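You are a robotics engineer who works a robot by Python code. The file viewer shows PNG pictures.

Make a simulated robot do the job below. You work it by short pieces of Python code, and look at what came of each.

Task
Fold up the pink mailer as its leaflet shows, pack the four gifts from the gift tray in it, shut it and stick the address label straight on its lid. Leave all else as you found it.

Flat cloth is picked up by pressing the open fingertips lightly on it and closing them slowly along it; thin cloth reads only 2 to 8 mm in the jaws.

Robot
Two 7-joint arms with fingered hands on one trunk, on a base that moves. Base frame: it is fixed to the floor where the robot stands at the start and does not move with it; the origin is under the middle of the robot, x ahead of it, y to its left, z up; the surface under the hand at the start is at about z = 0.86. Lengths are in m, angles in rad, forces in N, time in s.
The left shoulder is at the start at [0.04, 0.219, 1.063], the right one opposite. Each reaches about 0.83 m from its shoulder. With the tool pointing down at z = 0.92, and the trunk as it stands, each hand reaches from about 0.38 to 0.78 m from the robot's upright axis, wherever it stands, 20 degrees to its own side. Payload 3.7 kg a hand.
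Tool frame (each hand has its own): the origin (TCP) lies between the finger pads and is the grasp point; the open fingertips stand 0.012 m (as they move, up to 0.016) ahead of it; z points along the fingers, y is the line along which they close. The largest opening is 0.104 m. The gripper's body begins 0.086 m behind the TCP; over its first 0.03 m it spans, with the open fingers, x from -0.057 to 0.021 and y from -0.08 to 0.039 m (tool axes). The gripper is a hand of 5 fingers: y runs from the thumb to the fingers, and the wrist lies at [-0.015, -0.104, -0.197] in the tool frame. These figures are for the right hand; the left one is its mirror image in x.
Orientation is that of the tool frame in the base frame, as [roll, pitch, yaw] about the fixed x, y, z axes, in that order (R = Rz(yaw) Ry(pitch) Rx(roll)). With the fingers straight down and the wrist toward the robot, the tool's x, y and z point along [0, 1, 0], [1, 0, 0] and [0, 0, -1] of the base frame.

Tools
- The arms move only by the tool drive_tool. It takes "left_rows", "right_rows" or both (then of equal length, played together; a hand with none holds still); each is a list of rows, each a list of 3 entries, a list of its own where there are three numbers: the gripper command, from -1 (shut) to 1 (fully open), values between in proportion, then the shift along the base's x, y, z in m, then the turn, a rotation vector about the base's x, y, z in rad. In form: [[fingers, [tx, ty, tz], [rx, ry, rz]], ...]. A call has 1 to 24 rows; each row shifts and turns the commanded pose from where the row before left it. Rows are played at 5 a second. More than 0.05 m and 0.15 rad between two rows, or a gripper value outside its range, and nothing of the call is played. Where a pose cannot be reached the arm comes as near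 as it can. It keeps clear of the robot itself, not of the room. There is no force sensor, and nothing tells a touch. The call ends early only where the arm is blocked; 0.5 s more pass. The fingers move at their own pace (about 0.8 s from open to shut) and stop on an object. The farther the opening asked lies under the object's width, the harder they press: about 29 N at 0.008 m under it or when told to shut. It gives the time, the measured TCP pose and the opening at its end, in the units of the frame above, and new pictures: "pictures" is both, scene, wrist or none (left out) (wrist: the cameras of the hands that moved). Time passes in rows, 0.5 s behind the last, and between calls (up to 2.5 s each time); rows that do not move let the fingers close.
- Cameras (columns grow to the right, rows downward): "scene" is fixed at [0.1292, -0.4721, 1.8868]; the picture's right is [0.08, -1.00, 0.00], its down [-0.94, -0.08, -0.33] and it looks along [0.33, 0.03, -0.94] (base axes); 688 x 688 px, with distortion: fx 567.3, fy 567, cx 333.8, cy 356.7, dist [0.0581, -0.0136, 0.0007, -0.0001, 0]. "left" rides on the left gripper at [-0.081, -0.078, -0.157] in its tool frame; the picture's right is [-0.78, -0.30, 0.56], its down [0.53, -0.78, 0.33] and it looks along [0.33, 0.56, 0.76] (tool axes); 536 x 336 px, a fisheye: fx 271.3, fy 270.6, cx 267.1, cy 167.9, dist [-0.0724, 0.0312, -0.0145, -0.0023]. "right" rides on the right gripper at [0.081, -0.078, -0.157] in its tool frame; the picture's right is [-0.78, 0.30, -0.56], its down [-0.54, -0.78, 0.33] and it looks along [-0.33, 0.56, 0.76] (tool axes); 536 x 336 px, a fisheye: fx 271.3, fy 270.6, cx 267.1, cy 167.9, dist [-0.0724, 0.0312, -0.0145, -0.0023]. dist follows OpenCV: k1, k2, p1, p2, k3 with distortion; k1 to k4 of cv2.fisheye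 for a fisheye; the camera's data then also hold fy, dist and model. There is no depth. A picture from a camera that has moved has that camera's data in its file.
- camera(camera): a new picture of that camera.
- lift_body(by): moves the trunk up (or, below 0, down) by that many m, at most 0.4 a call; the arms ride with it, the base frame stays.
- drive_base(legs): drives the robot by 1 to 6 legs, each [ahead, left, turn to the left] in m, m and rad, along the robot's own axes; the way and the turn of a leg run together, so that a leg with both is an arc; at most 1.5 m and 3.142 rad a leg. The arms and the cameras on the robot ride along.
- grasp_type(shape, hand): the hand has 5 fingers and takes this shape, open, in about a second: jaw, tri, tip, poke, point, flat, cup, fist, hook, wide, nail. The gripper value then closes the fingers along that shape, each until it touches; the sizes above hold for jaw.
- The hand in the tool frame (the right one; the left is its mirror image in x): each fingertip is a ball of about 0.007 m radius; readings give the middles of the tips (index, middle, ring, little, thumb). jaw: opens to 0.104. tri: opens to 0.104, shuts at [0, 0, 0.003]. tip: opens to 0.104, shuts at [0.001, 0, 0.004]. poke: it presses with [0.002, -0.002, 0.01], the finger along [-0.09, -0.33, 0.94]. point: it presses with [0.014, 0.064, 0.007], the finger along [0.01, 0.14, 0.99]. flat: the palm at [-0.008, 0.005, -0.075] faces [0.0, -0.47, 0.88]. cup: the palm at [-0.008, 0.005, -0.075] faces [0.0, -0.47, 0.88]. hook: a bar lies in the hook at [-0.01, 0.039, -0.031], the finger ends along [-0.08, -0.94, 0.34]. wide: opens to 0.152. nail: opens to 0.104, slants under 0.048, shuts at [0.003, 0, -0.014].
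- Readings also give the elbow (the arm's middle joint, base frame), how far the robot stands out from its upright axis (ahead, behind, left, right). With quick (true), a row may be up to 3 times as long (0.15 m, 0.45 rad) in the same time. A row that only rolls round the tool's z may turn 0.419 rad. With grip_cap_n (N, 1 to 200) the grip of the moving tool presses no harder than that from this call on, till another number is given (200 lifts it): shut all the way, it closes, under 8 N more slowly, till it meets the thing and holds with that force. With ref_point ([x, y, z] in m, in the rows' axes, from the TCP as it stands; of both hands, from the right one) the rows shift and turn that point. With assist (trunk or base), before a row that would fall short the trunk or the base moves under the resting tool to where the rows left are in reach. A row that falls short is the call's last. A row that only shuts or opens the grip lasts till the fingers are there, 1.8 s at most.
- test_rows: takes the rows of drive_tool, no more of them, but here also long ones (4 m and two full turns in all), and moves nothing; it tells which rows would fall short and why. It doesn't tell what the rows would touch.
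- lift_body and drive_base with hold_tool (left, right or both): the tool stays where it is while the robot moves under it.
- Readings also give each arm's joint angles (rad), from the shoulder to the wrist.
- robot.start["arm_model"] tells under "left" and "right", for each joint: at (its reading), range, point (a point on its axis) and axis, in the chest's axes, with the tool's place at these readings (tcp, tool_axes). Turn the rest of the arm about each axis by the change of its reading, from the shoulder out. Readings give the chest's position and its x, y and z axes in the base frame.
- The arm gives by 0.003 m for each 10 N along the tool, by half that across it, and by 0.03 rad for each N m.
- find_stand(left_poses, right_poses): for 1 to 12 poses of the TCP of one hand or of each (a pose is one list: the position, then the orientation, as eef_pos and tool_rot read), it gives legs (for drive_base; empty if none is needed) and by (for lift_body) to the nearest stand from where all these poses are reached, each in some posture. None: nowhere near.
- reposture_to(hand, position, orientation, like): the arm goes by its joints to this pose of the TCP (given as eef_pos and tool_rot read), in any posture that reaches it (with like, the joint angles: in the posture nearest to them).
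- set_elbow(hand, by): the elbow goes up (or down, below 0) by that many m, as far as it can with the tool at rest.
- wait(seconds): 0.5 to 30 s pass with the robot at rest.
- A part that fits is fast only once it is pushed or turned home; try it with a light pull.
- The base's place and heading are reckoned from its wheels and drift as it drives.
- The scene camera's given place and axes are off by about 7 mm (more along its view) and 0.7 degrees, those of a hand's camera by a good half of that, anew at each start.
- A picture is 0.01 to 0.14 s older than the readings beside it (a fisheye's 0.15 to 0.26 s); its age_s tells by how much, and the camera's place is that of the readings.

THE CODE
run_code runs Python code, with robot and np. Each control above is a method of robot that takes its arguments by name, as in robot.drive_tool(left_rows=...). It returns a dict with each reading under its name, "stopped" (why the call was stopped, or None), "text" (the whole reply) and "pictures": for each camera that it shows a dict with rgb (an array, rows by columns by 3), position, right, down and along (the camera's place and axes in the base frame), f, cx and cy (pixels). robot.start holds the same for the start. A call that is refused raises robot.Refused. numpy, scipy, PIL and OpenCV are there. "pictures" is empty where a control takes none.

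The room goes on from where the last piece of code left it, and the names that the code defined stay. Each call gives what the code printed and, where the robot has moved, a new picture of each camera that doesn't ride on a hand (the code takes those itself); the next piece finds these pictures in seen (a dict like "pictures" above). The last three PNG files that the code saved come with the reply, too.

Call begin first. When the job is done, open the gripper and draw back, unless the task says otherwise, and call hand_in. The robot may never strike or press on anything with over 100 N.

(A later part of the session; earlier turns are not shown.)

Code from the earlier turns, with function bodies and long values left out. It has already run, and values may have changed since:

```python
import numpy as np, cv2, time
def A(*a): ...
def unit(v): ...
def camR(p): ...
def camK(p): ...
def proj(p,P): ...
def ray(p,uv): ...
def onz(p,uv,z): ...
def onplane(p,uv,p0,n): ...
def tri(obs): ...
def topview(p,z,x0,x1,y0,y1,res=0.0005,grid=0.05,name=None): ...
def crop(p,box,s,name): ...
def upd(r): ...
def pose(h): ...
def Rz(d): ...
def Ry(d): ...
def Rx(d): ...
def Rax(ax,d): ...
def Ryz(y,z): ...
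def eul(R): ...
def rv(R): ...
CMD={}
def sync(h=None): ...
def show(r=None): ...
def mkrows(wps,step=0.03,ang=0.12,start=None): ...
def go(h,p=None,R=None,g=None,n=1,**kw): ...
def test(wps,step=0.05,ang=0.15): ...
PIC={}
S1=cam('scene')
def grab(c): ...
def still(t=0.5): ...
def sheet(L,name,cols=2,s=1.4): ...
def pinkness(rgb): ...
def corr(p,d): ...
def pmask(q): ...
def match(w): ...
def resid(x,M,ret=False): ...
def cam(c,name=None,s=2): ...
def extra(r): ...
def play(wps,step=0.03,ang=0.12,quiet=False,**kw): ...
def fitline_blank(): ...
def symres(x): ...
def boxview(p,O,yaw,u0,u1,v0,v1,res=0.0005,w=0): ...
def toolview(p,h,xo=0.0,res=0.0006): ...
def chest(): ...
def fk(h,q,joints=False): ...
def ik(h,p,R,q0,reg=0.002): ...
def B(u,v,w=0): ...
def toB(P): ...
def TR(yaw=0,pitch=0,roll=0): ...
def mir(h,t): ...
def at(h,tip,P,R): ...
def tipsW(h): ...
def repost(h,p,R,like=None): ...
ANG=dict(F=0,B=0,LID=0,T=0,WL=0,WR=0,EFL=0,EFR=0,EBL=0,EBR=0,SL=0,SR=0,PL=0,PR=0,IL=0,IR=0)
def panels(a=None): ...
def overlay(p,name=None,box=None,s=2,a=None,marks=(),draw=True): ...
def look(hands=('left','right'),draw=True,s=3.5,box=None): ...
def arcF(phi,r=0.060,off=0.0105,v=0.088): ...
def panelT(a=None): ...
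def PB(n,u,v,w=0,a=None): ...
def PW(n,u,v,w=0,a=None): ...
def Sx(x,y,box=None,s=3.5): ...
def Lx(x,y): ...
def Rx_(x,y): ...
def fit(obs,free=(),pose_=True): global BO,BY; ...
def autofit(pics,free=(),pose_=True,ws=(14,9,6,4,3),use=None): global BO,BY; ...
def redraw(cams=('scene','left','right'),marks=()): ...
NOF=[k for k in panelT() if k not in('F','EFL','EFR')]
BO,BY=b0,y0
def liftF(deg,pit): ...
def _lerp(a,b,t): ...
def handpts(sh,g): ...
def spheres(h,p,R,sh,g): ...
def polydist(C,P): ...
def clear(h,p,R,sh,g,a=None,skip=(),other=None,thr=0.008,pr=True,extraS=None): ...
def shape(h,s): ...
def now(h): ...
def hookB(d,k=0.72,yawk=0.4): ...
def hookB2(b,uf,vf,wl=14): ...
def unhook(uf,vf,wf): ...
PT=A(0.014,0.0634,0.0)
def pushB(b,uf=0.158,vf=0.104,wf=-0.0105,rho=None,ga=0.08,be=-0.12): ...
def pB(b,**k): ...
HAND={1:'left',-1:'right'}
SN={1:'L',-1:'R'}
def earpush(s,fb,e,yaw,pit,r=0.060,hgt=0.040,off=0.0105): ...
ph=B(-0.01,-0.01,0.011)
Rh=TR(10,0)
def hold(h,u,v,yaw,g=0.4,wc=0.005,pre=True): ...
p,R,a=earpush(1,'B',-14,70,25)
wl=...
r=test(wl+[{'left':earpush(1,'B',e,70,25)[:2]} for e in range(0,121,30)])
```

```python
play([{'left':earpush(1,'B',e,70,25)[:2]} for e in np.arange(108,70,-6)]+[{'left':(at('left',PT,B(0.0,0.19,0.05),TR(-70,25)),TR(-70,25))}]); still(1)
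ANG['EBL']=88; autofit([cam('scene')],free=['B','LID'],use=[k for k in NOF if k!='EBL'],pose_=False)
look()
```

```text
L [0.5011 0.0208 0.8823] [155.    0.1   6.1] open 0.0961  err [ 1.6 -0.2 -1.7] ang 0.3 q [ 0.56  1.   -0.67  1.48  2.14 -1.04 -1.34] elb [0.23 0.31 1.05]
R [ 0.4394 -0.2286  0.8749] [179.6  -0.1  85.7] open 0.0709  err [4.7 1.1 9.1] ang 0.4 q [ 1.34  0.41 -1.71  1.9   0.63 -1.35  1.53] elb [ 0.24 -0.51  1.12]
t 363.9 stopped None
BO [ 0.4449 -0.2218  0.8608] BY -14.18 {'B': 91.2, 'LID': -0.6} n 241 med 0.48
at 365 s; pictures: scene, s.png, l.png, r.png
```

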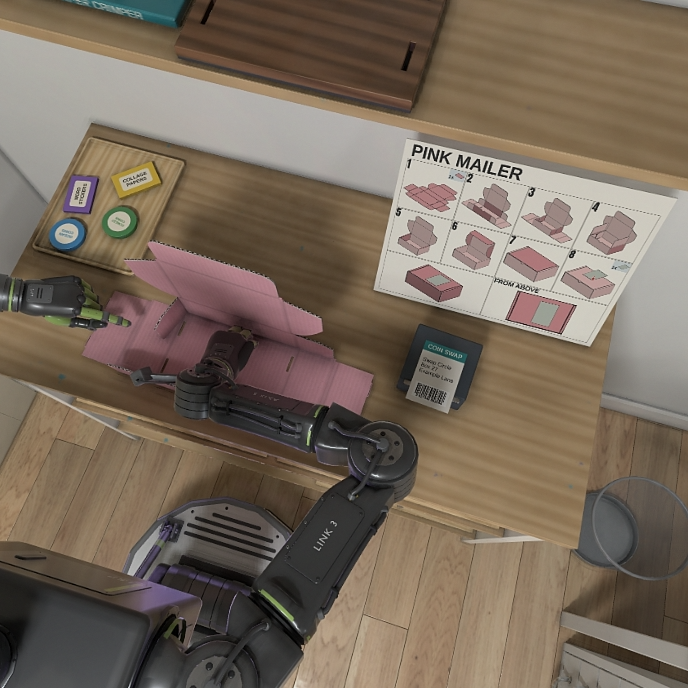

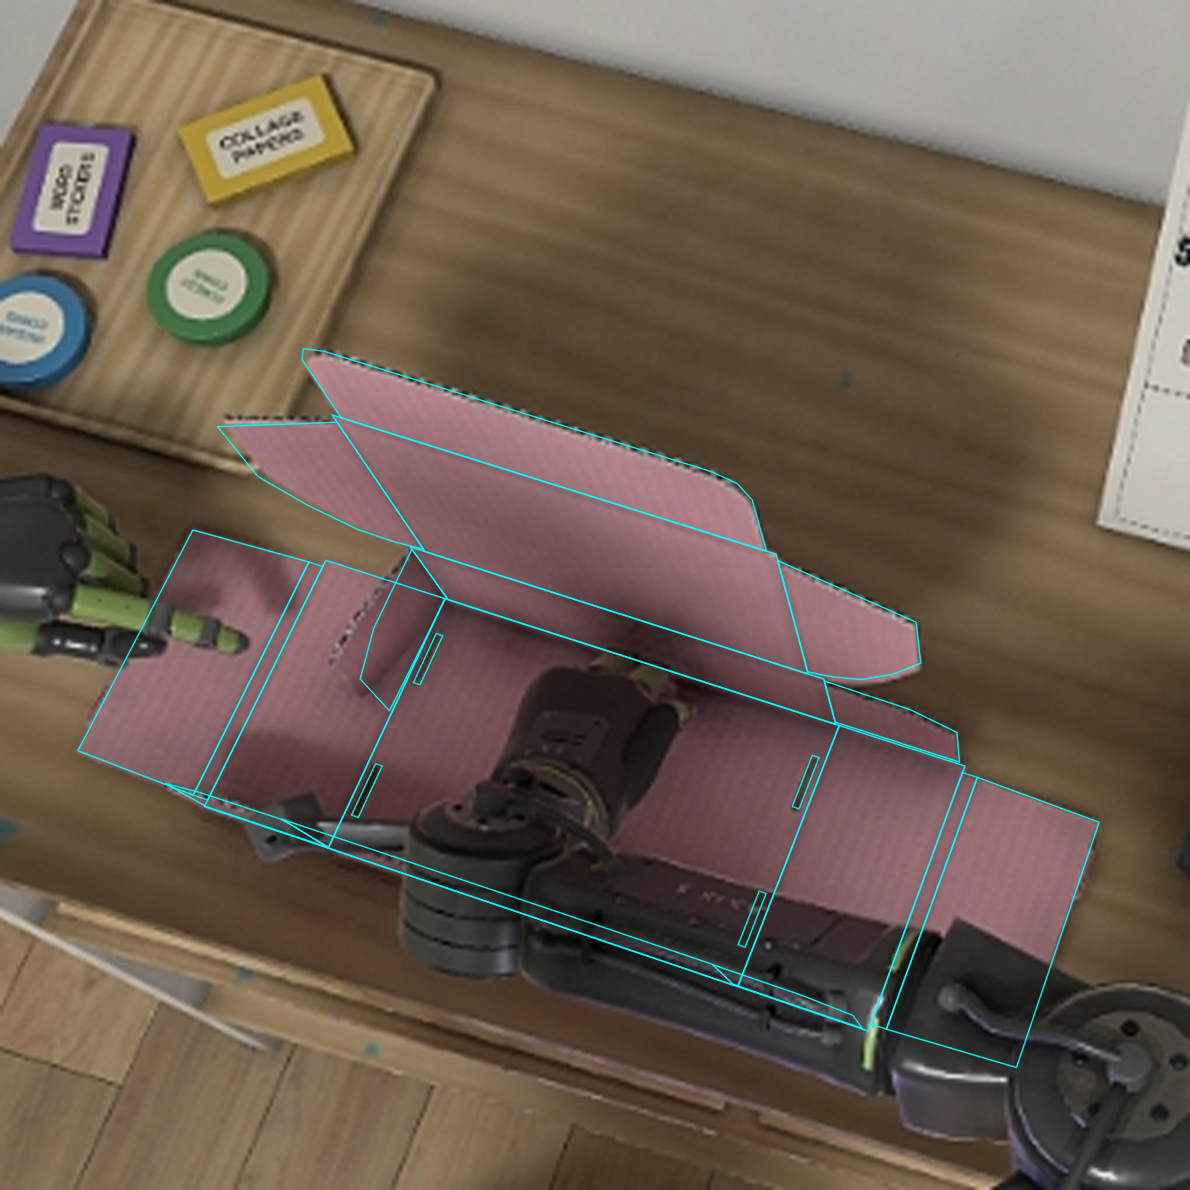

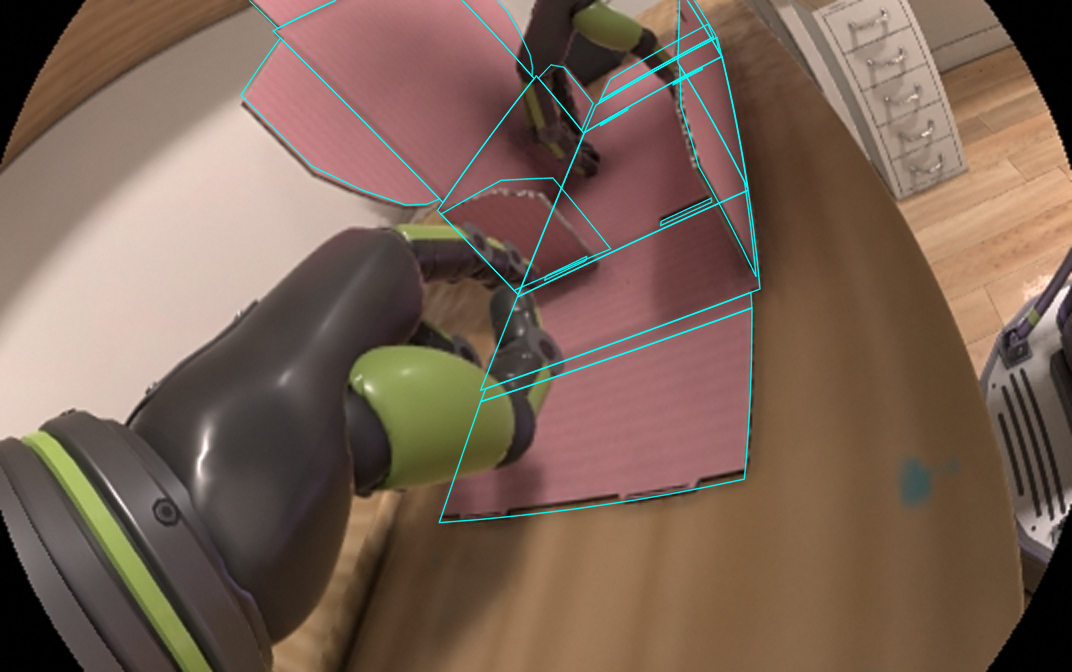

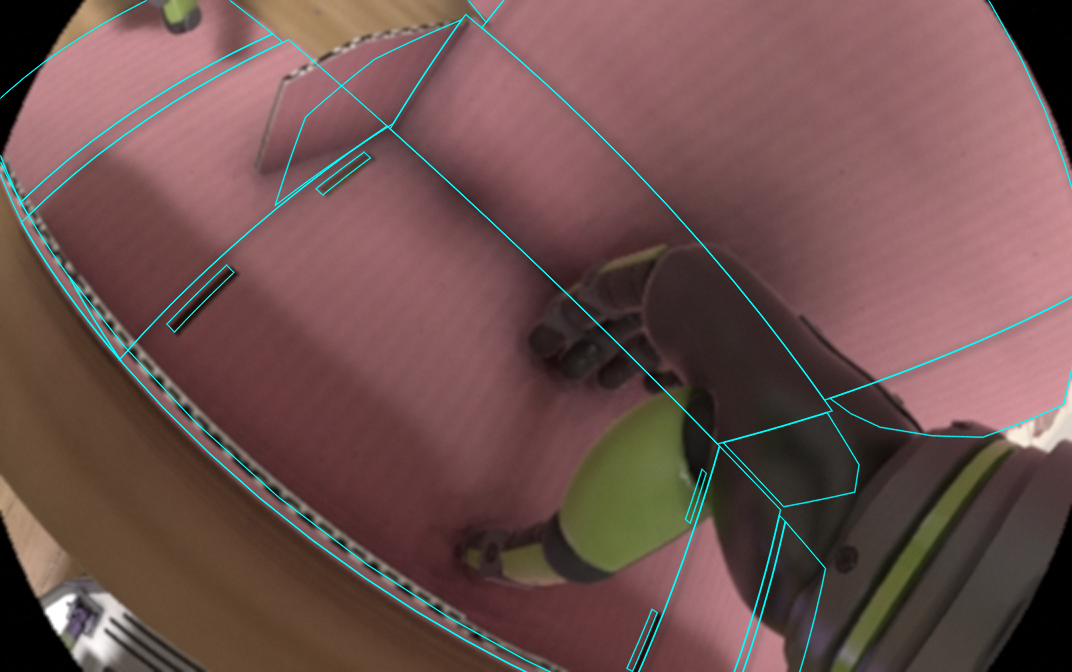

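```python
fit([(Rx_(286,78),'EBL',(.132,.188)),(Sx(331,661),'EBL',(.132,.188)),(Lx(546,196),'EBL',(.132,.188))],['EBL'],False)
def yawE(e,fb): return (70-max(0,e-90)*0.45) if fb=='B' else (75+max(0,e-90)*0.45)
for fb in 'BF':
  for e in(90,110,125,140):
    p,R,a=earpush(1,fb,e,yawE(e,fb),25); a['EBL' if fb=='F' else 'EFL']=90 if fb=='F' else 0; print(fb,e); clear('left',p,R,'point',1,a,skip=('i3',),other=now('right'))
```

```text
BO [ 0.4449 -0.2218  0.8608] BY -14.18 {'EBL': 74.1} res [3.  1.7 2.9]
B 90
   [(5.2, 'i2', 'EBL')]
B 110
   [(5.3, 'i2', 'EBL')]
B 125
   [(5.3, 'i2', 'EBL')]
B 140
   [(5.2, 'i2', 'EBL')]
F 90
   [(5.3, 'i2', 'EFL')]
F 110
   [(5.3, 'i2', 'EFL')]
F 125
   [(5.1, 'i2', 'EFL'), (5.9, 'm1', 'EBL'), (6.4, 'm2', 'EBL')]
F 140
   [(-5.2, 'r1', 'EBL'), (-4.7, 'r2', 'EBL'), (-2.3, 'm1', 'EBL'), (-1.8, 'm2', 'EBL'), (4.3, 'l1', 'EBL'), (4.8, 'i2', 'EFL'), (4.8, 'l2', 'EBL')]
at 365 s; pictures: none, as the robot has not moved
```

```python
def yawE(e,fb): return (70-max(0,e-90)*0.45) if fb=='B' else 72
for e in(90,110,125,135):
    p,R,a=earpush(1,'F',e,72,22); a['EBL']=88; clear('left',p,R,'point',1,a,skip=('i3',),other=now('right'))
play([{'left':earpush(1,'B',e,yawE(e,'B'),25)[:2]} for e in np.arange(62,135,6)],quiet=True); still(1)
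ANG['EBL']=134; overlay(cam('right'),'a.png')
play([{'left':earpush(1,'B',e,yawE(e,'B'),25)[:2]} for e in np.arange(128,70,-6)]+[{'left':(at('left',PT,B(0.0,0.19,0.05),TR(-70,25)),TR(-70,25))}],quiet=True); still(1)
ANG['EBL']=88; look(('right',))
```

```text
[(4.6, 'i2', 'EFL')]
   [(4.2, 'i2', 'EFL')]
   [(3.6, 'i2', 'EFL')]
   [(3.1, 'i2', 'EFL')]
at 373 s; pictures: scene, a.png, s.png, r.png
```

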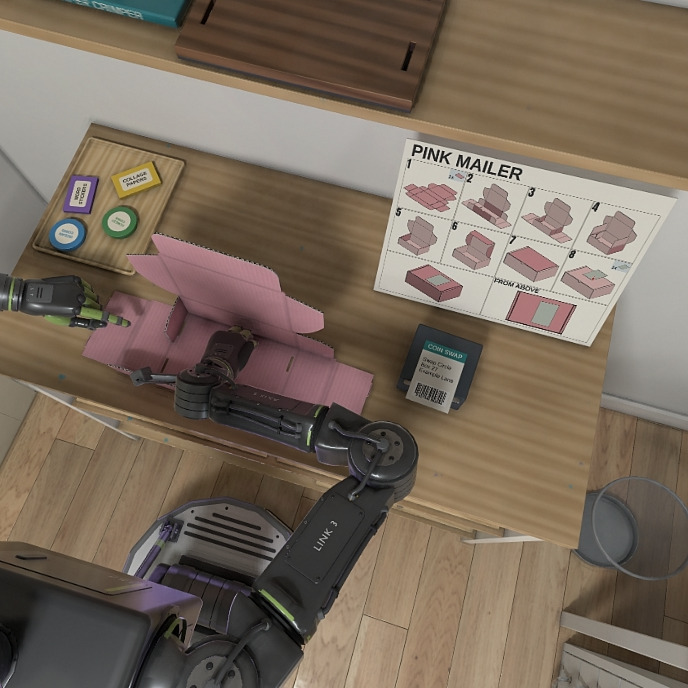

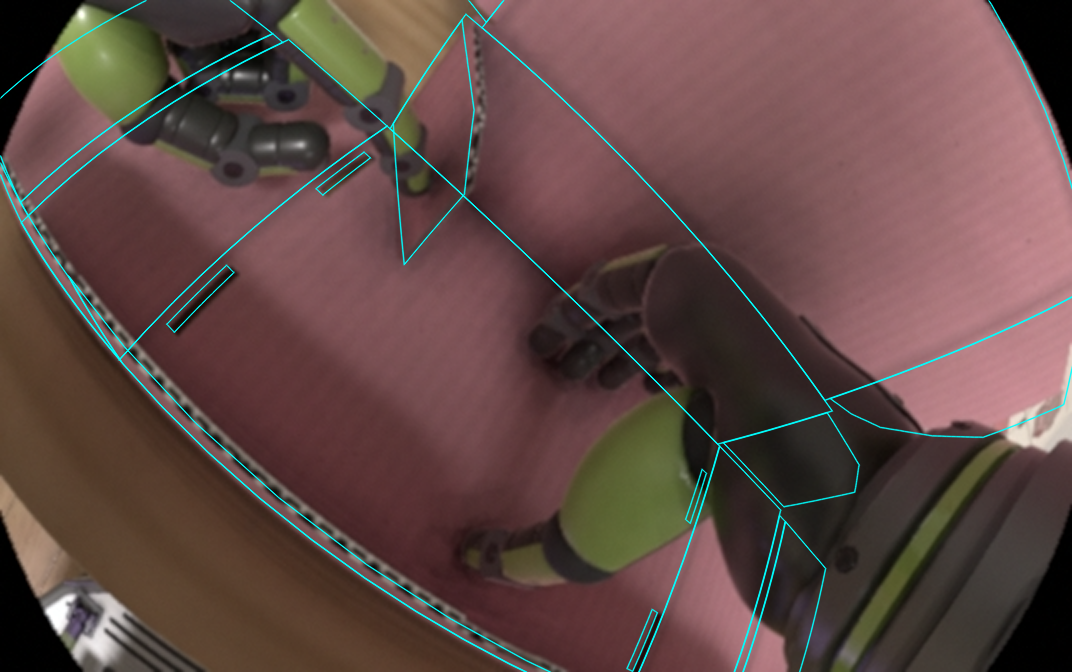

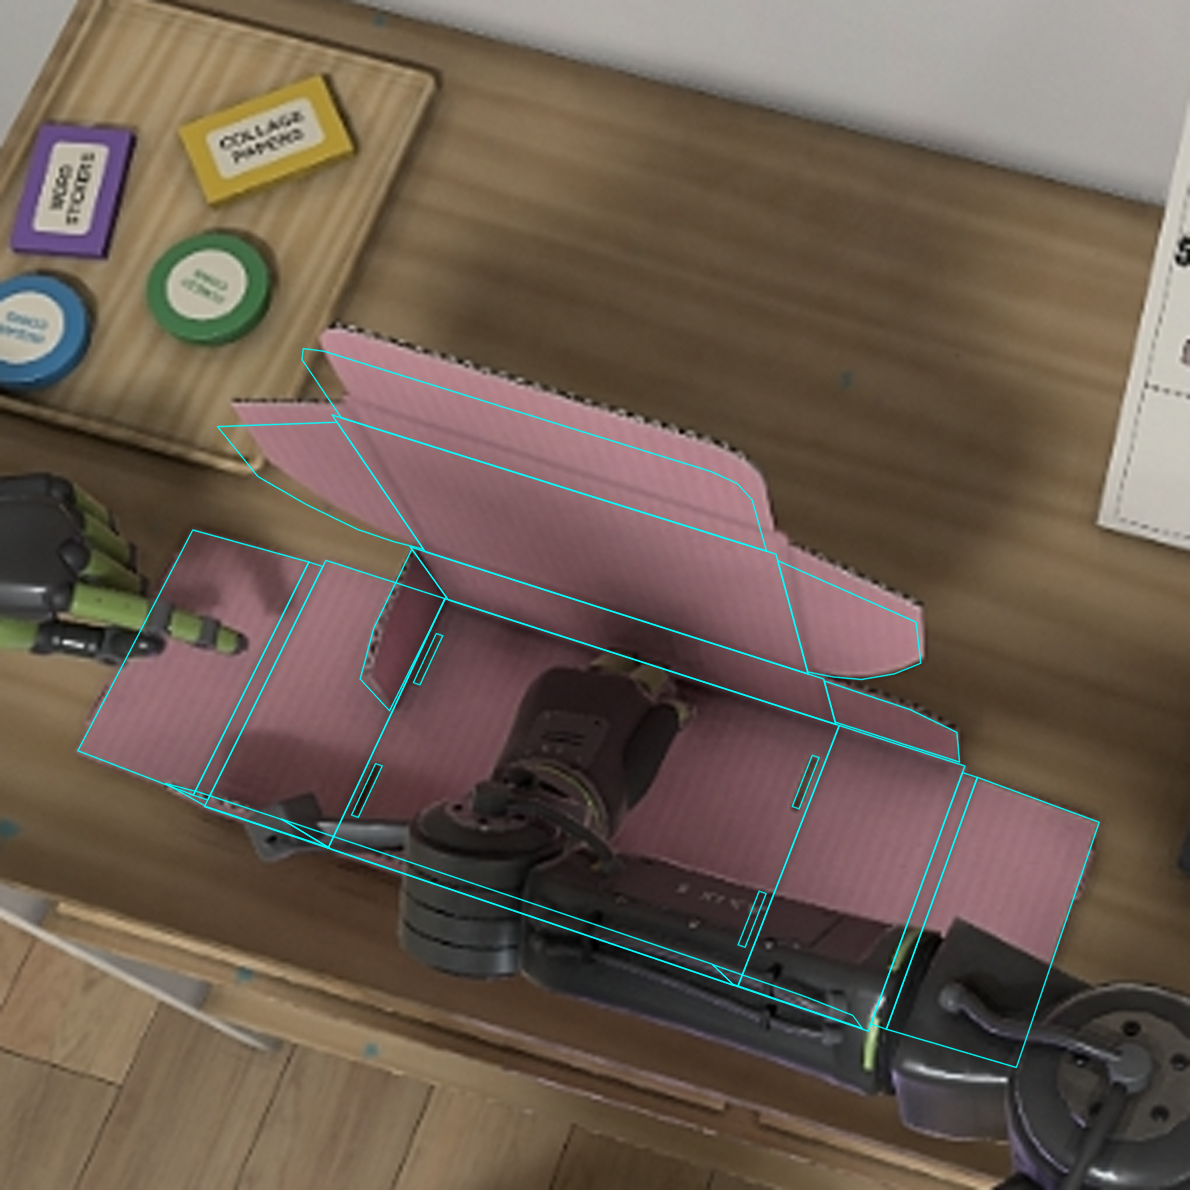

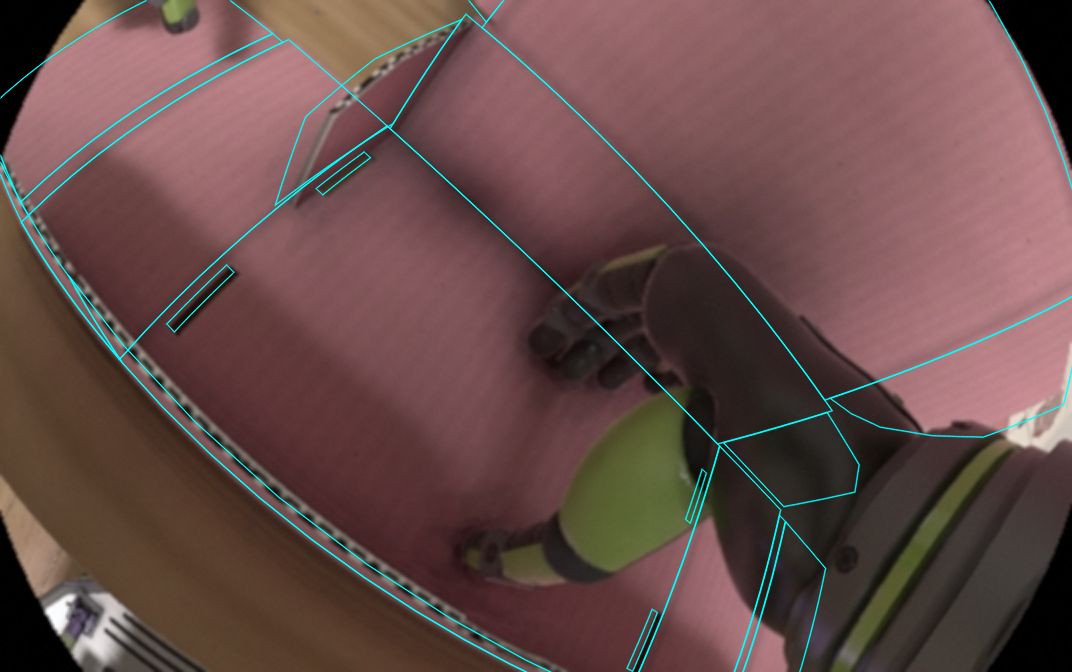

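```python
ANG.update(EBL=91,B=89,F=87)
p,R,a=earpush(1,'F',-14,72,22)
wl=[{'left':(at('left',PT,B(-0.02,0.225,0.05),R),R)},{'left':(p+Rz(BY)@A(0,0.05,0.01),R)},{'left':(p,R),'step':0.015}]
r=test(wl+[{'left':earpush(1,'F',e,72,22)[:2]} for e in range(0,136,27)])
if 'every row' in r['text']:
    play(wl,quiet=True)
    play([{'left':earpush(1,'F',e,72,22)[:2]} for e in np.arange(-8,131,6)],quiet=True); still(1)
    ANG['EFL']=130; overlay(cam('right'),'a.png')
    play([{'left':earpush(1,'F',e,72,22)[:2]} for e in np.arange(124,70,-6)]+[{'left':(at('left',PT,B(0.0,0.19,0.05),TR(-70,25)),TR(-70,25))}]); still(1)
    ANG['EFL']=88; look(('right',))
```

```text
every row is in reach
left fingertips at the last pose, as now bent (base frame): [[0.437, -0.135, 0.902], [0.455, -0.047, 0.928], [0.47, -0.041, 0.933], [0.482, -0.039, 0.937], [0.432, -0.095, 0.915]]
L [0.4999 0.0249 0.8817] [154.9   0.3   5.8] open 0.096  err [ 0.4  3.9 -2.3] ang 0.3 q [ 0.6   1.03 -0.74  1.48  2.19 -1.02 -1.37] elb [0.23 0.32 1.05]
R [ 0.4395 -0.2287  0.8749] [179.6  -0.1  85.7] open 0.071  err [4.8 1.  9.1] ang 0.4 q [ 1.34  0.41 -1.71  1.9   0.63 -1.35  1.53] elb [ 0.24 -0.51  1.12]
t 384.4 stopped None
at 385 s; pictures: scene, a.png, s.png, r.png
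```

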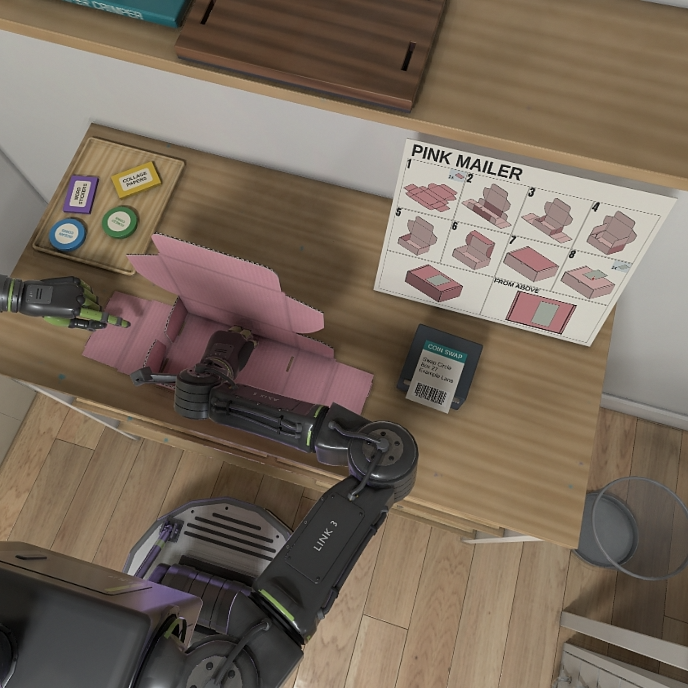

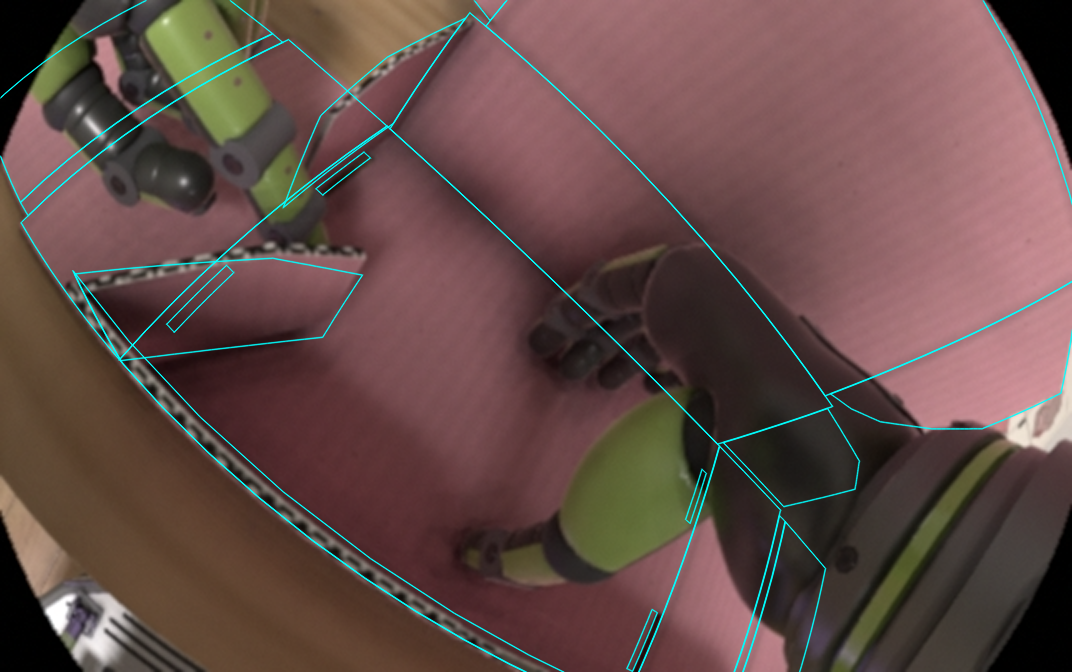

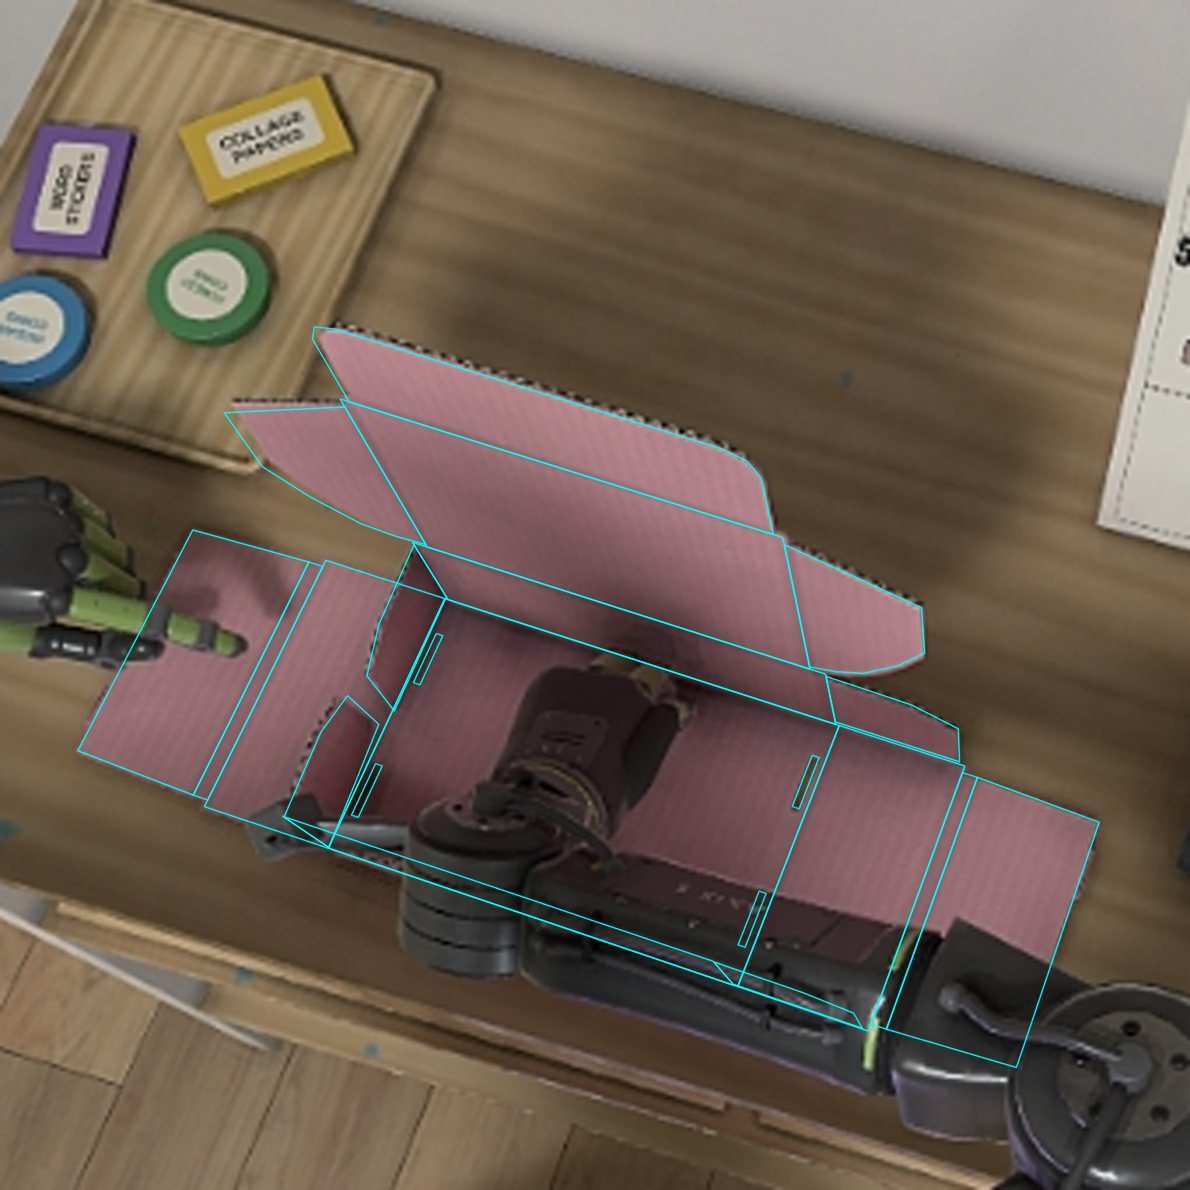

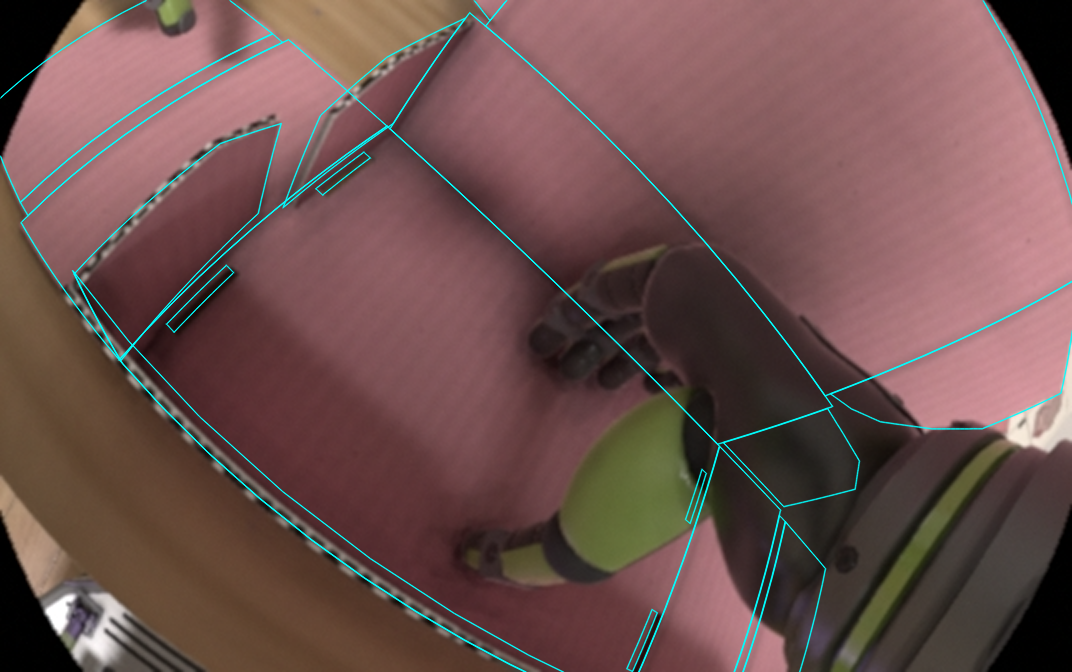

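```python
ANG.update(EFL=87,F=85.5)
play([{'right':(CMD['right'][0]+A(0,0,0.03),None),'left':(CMD['left'][0]+A(0,0,0.03),None),'step':0.012},{'right':(B(-0.03,-0.02,0.11),TR(15,0)),'left':(B(-0.04,0.27,0.14),TR(-50,10))},{'right':(B(-0.06,-0.22,0.15),TR(30,10))},{'right':(B(-0.07,-0.40,0.15),TR(10,10))}])
autofit([cam('scene')],free=['B','LID'],use=['LID','T','WR','SL','IL','SR','IR','PL','PR'],ws=(5,4,3))
cam('right','r.png'); RA=PIC['right']; SA=PIC['scene']
crop(S1,(385,310,500,425),8,'c.png')
```

```text
L [0.4712 0.0514 0.9992] [170.    0.1  25.8] open 0.096  err [-1.1  1.6 -1.6] ang 0.1 q [ 0.88  1.35 -0.82  1.97  1.8  -0.93 -0.46] elb [0.2  0.37 1.15]
R [ 0.2803 -0.5939  1.0085] [169.9   0.2  86. ] open 0.0731  err [ 1.2 -1.5 -2.3] ang 0.3 q [ 1.48  1.85 -1.51  2.26  1.28 -0.76  0.41] elb [-0.15 -0.64  1.19]
t 390.7 stopped None
BO [ 0.4426 -0.2215  0.8608] BY -14.37 {'B': 88.8, 'LID': -1.6} n 252 med 0.53
at 391 s; pictures: scene, r.png, c.png
```

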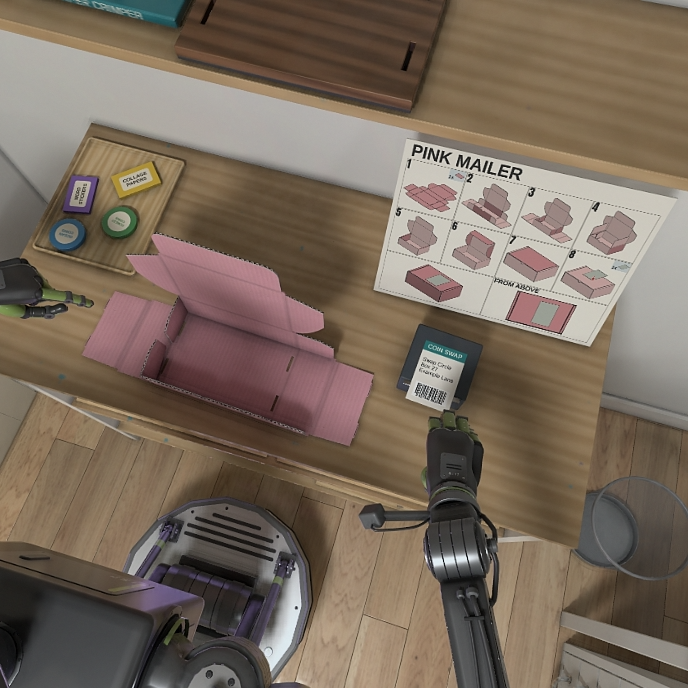

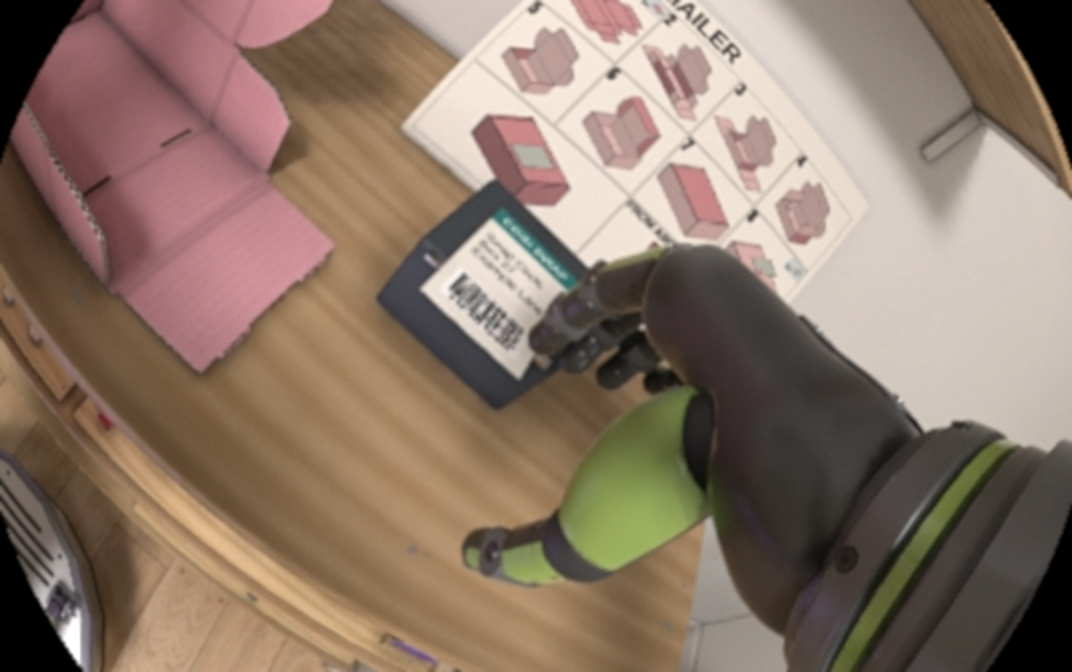

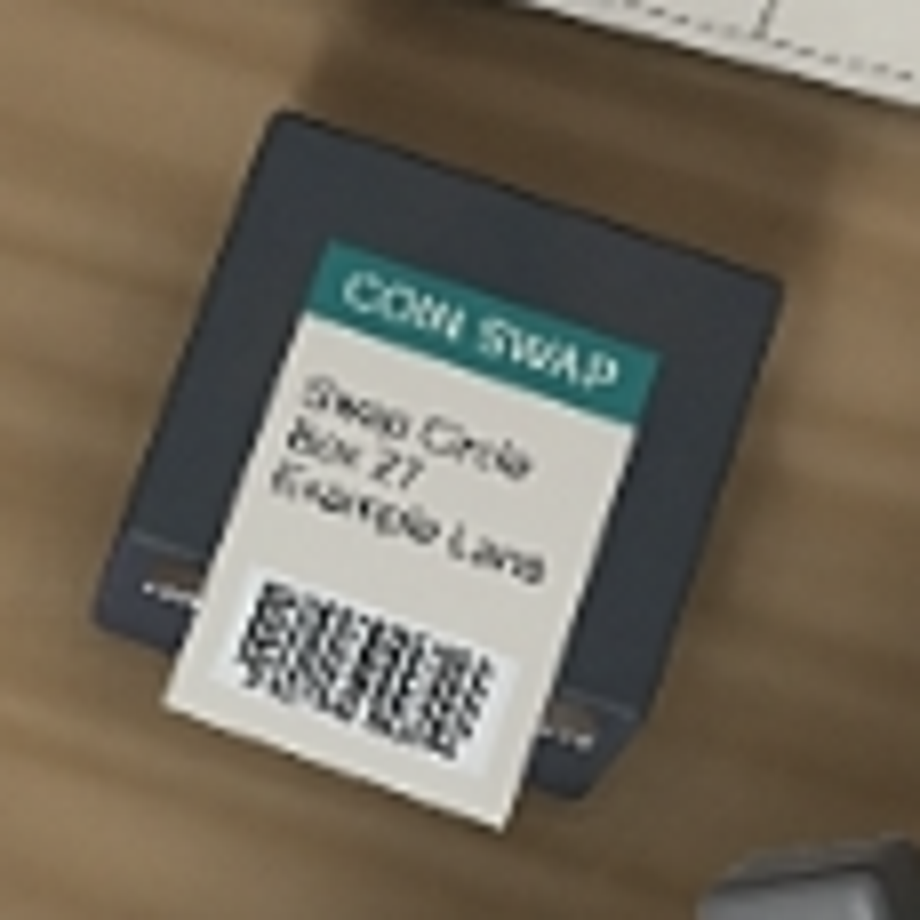

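```python
Cx=lambda x,y:(SA,A((x+.5)/8-.5+385,(y+.5)/8-.5+310))
PR={}
for n,o in {'labBL':[Cx(165,705),Rx_(420,289)],'labBR':[Cx(503,829),Rx_(521,380)],'labTL':[Cx(330,238),Rx_(503,205)],'prTL':[Cx(276,110),Rx_(497,180)],'prBLlow':[Cx(92,620),Rx_(377,298)],'prBRlow':[Cx(578,800),Rx_(497,409)],'prBLtop':[Cx(128,533),Rx_(424,240)],'leafBL':[(SA,A(374,290)),Rx_(402,127)]}.items():
    X,e=tri(o); PR[n]=X; print(n,X,toB(X),np.round(e,1))
def obsclear(h,p,R,sh,g):
    S,N=handpts(sh,g); C=p+mir(h,S[:,:3])@R.T; r=S[:,3]; out=[]
    ex=unit((PR['labTL']-PR['labBL'])*A(1,1,0)); ey=np.cross(A(0,0,1),ex); o=PR['prBLlow']
    L=np.c_[(C-o)@ex,(C-o)@ey,C[:,2]]
    for n,lo,hi in(('printer',(0,-0.118,0.85),(0.118,0.0,PR['prTL'][2]+0.002)),('label',(-0.04,-0.1,PR['labBL'][2]-0.005),(0.0,-0.02,PR['labBL'][2]+0.005))):
        d=np.linalg.norm(L-np.clip(L,lo,hi),axis=1)-r; i=d.argmin(); out.append((n,str(N[i]),round(float(d[i])*1000)))
    return out
for fb,e,yaw,pit in(('B',-14,70,25),('B',0,70,25),('B',30,70,25),('B',-14,60,15),('B',20,60,15),('F',30,72,22),('F',80,72,22)):
    p,R,a=earpush(-1,fb,e,yaw,pit); print(fb,e,yaw,pit,obsclear('right',p,R,'point',1),obsclear('right',p+Rz(BY)@A(0,-0.03,0),R,'point',1))
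```

```text
labBL [ 0.386  -0.5555  0.9361] [ 0.0281 -0.3376  0.0753] [0.1 0.1]
labBR [ 0.3638 -0.628   0.9386] [ 0.0245 -0.4134  0.0778] [0.5 0.7]
labTL [ 0.4947 -0.5865  0.9399] [ 0.141  -0.3407  0.079 ] [0. 0.]
prTL [ 0.5261 -0.5757  0.9348] [ 0.1688 -0.3224  0.074 ] [1.  1.1]
prBLlow [ 0.4237 -0.5446  0.8663] [ 0.0619 -0.3177  0.0055] [0.5 0.6]
prBRlow [ 0.3905 -0.6559  0.866 ] [ 0.0573 -0.4338  0.0052] [0.1 0.1]
prBLtop [ 0.4246 -0.5462  0.934 ] [ 0.0631 -0.319   0.0732] [0.2 0.3]
leafBL [ 0.6185 -0.4905  0.8672] [ 0.2372 -0.2169  0.0064] [0.1 0.1]
B -14 70 25 [('printer', 'flange', 0), ('label', 'flange', -3)] [('printer', 't0', -8), ('label', 'flange', -2)]
B 0 70 25 [('printer', 'flange', 0), ('label', 'flange', -4)] [('printer', 't0', -8), ('label', 'flange', -4)]
B 30 70 25 [('printer', 'palm', 9), ('label', 'flange', -4)] [('printer', 'l3', 4), ('label', 'flange', -4)]
B -14 60 15 [('printer', 'flange', 28), ('label', 'flange', 26)] [('printer', 'l3', 11), ('label', 'flange', 23)]
B 20 60 15 [('printer', 'palm', 33), ('label', 'flange', 26)] [('printer', 'l3', 7), ('label', 'flange', 24)]
F 30 72 22 [('printer', 'l1', 96), ('label', 'palm', 68)] [('printer', 'l1', 83), ('label', 'palm', 56)]
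F 80 72 22 [('printer', 'palm', 81), ('label', 'flange', 53)] [('printer', 'palm', 69), ('label', 'palm', 42)]
at 391 s; pictures: none, as the robot has not moved
```

```python
shape('left','jaw')
play([{'left':(B(-0.04,0.12,0.13),TR(-25,0),0.4)},{'left':(B(-0.008,0.01,0.11),TR(-10,0))}],quiet=True)
hold('left',-0.008,0.01,-10,pre=False,wc=0.006); show(); print(toB(tipsW('left')))
def slide(h,du,dv,dyaw,n=8):
    global BO,BY
    p,R=CMD[h]; d=Rz(BY)@A(du,dv,0); wl=[]
    for t in np.arange(1,n+1)/n: wl.append({h:(BO+d*t+Rz(dyaw*t)@(p-BO),Rz(dyaw*t)@R)})
    ok=play(wl); BO=BO+d; BY+=dyaw; return ok
slide('left',0.0,0.05,2.5)
FL=['SL','IL','SR','IR','PL','PR']
autofit([cam('scene')],free=['B'],use=['LID','T','WR']+FL); look(('left',))
```

```text
L [ 0.4406 -0.2113  0.8739] [179.7   0.2  65.5] open 0.0732  err [ 3.2 -1.5  7.1] ang 0.4 q [ 0.98  0.42 -1.3   1.92  0.48 -1.46  1.13] elb [0.33 0.14 1.03]
R [ 0.2804 -0.5946  1.0069] [169.8   0.2  86. ] open 0.0731  err [ 1.3 -2.2 -3.9] ang 0.3 q [ 1.5   1.85 -1.54  2.26  1.25 -0.75  0.42] elb [-0.15 -0.64  1.2 ]
t 395.9 stopped None
[[ 0.0365 -0.0036  0.0089]
 [ 0.0401  0.0124  0.0103]
 [ 0.0433  0.0285  0.0126]
 [ 0.0471  0.0427  0.0256]
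 [-0.0481  0.0172  0.01  ]]
L [ 0.4496 -0.1649  0.8749] [179.    0.4  67.7] open 0.072  err [ 0.3 -3.3  8.1] ang 1.2 q [ 0.95  0.56 -1.27  2.    0.48 -1.43  1.13] elb [0.32 0.18 1.03]
R [ 0.2805 -0.5948  1.0074] [169.8   0.1  86.1] open 0.0731  err [ 1.4 -2.4 -3.4] ang 0.3 q [ 1.5   1.85 -1.54  2.27  1.25 -0.76  0.42] elb [-0.15 -0.64  1.2 ]
t 398.0 stopped None
BO [ 0.4434 -0.2249  0.8608] BY -14.61 {'B': 89.1} n 142 med 0.44
at 398 s; pictures: scene, s.png, l.png
```

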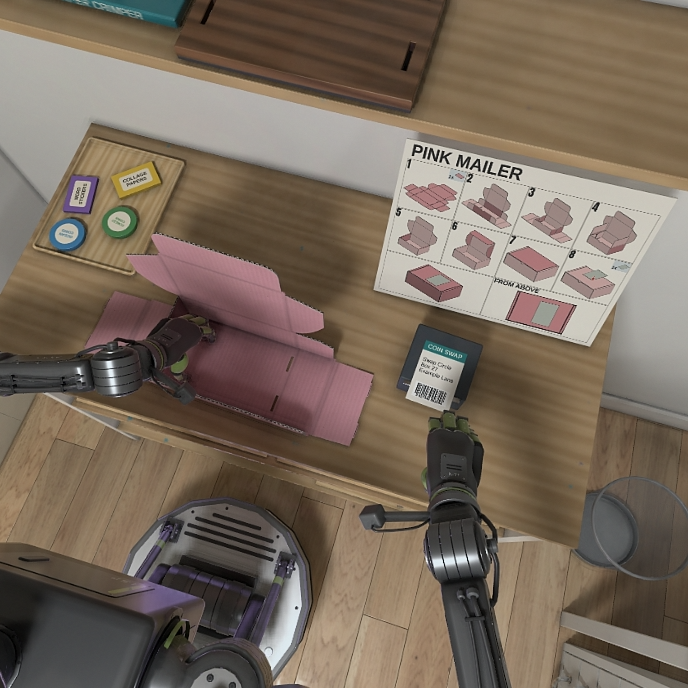

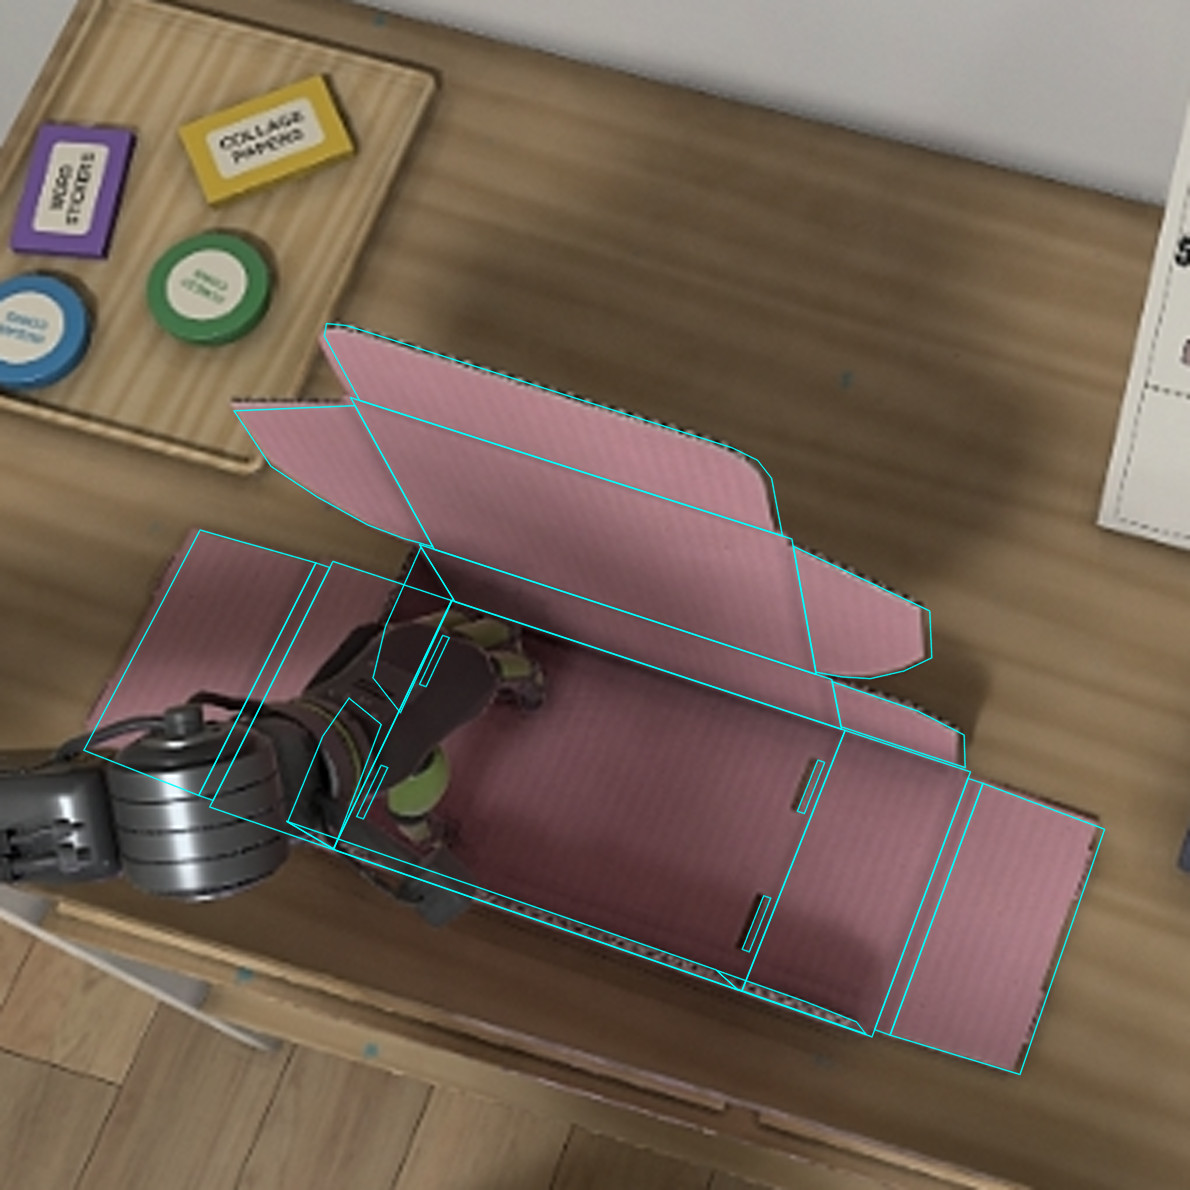

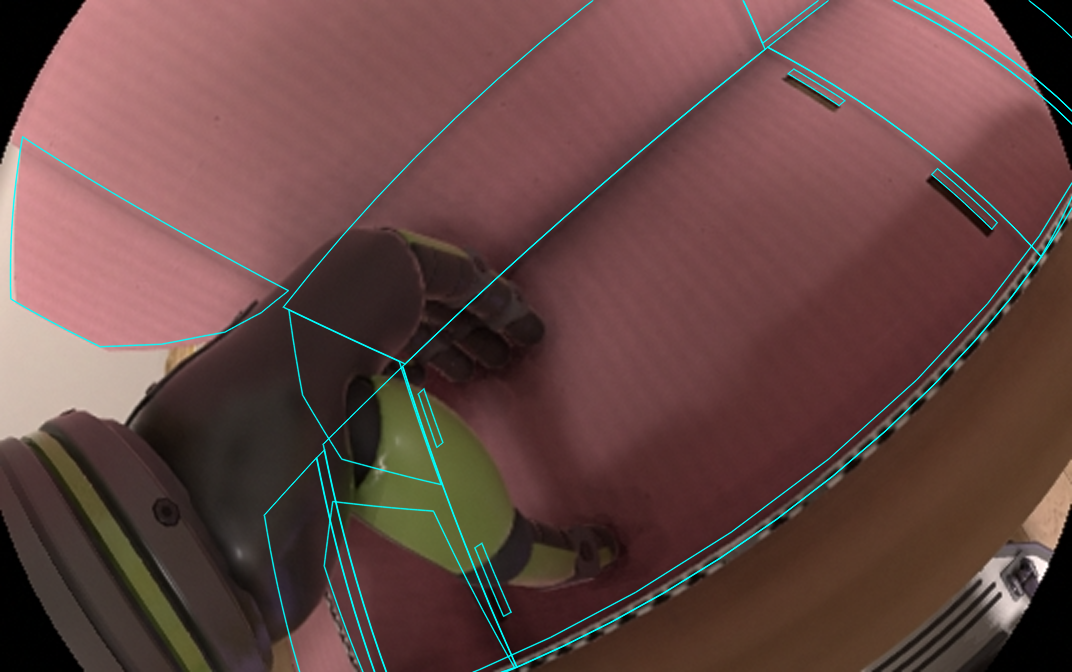

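```python
autofit([PIC['scene']],free=['B'],use=['LID','T','WR']+FL,ws=(6,4,3))
def pinchF(h,v,w=0.04,cap=12):
    R=TR(0,0); u=PB('F',-0.077-w,0,-0.0015)[0]
    ok=play([{h:(B(u,v,0.10),R,-0.3)},{h:(B(u,v,w),R),'step':0.015}],quiet=True)
    return ok and play([{h:(None,None,-0.8),'n':3},{h:(None,None,-1),'n':2},{h:(None,None,-1),'n':3}],grip_cap_n=cap)
def unpinch(h,up=0.065):
    return play([{h:(None,None,-0.35),'n':4},{h:(CMD[h][0]+A(0,0,up),None),'step':0.015}],grip_cap_n=200,quiet=True)
play([{'left':(CMD['left'][0]+A(0,0,0.02),None),'step':0.01},{'left':(B(-0.01,0.03,0.10),TR(0,0))}],quiet=True)
pinchF('left',0.02)
go('left',CMD['left'][0]+A(0,0,0.002),quiet=True)
slide('left',0.0,0.055,2.5)
go('left',CMD['left'][0]-A(0,0,0.002),quiet=True)
unpinch('left')
autofit([cam('scene')],free=['B'],use=['LID','T','WR']+FL); look(('left',))
```

```text
BO [ 0.4439 -0.2215  0.8608] BY -14.67 {'B': 89.0} n 218 med 0.48
L [ 0.3718 -0.1809  0.9005] [-179.9   -0.2   75.2] open 0.011  err [ 1.9  0.5 -0.3] ang 0.2 q [ 1.08  0.44 -1.44  2.2   0.5  -1.75  1.51] elb [0.35 0.14 1.05]
R [ 0.2814 -0.5942  1.0059] [169.9   0.1  86.1] open 0.0731  err [ 2.3 -1.8 -4.9] ang 0.3 q [ 1.5   1.85 -1.54  2.26  1.25 -0.75  0.42] elb [-0.15 -0.64  1.2 ]
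t 405.5 stopped None
L [ 0.3831 -0.1305  0.9015] [180.    0.2  77.9] open 0.0058  err [ 0.9  1.  -1.3] ang 0.2 q [ 1.05  0.61 -1.41  2.29  0.5  -1.71  1.49] elb [0.33 0.19 1.06]
R [ 0.2813 -0.5938  1.006 ] [169.9   0.2  86. ] open 0.0731  err [ 2.2 -1.4 -4.8] ang 0.3 q [ 1.5   1.85 -1.54  2.26  1.25 -0.75  0.42] elb [-0.15 -0.64  1.2 ]
t 408.1 stopped None
BO [ 0.4614 -0.1682  0.8608] BY -11.85 {'B': 88.9} n 226 med 0.52
at 412 s; pictures: scene, s.png, l.png
```

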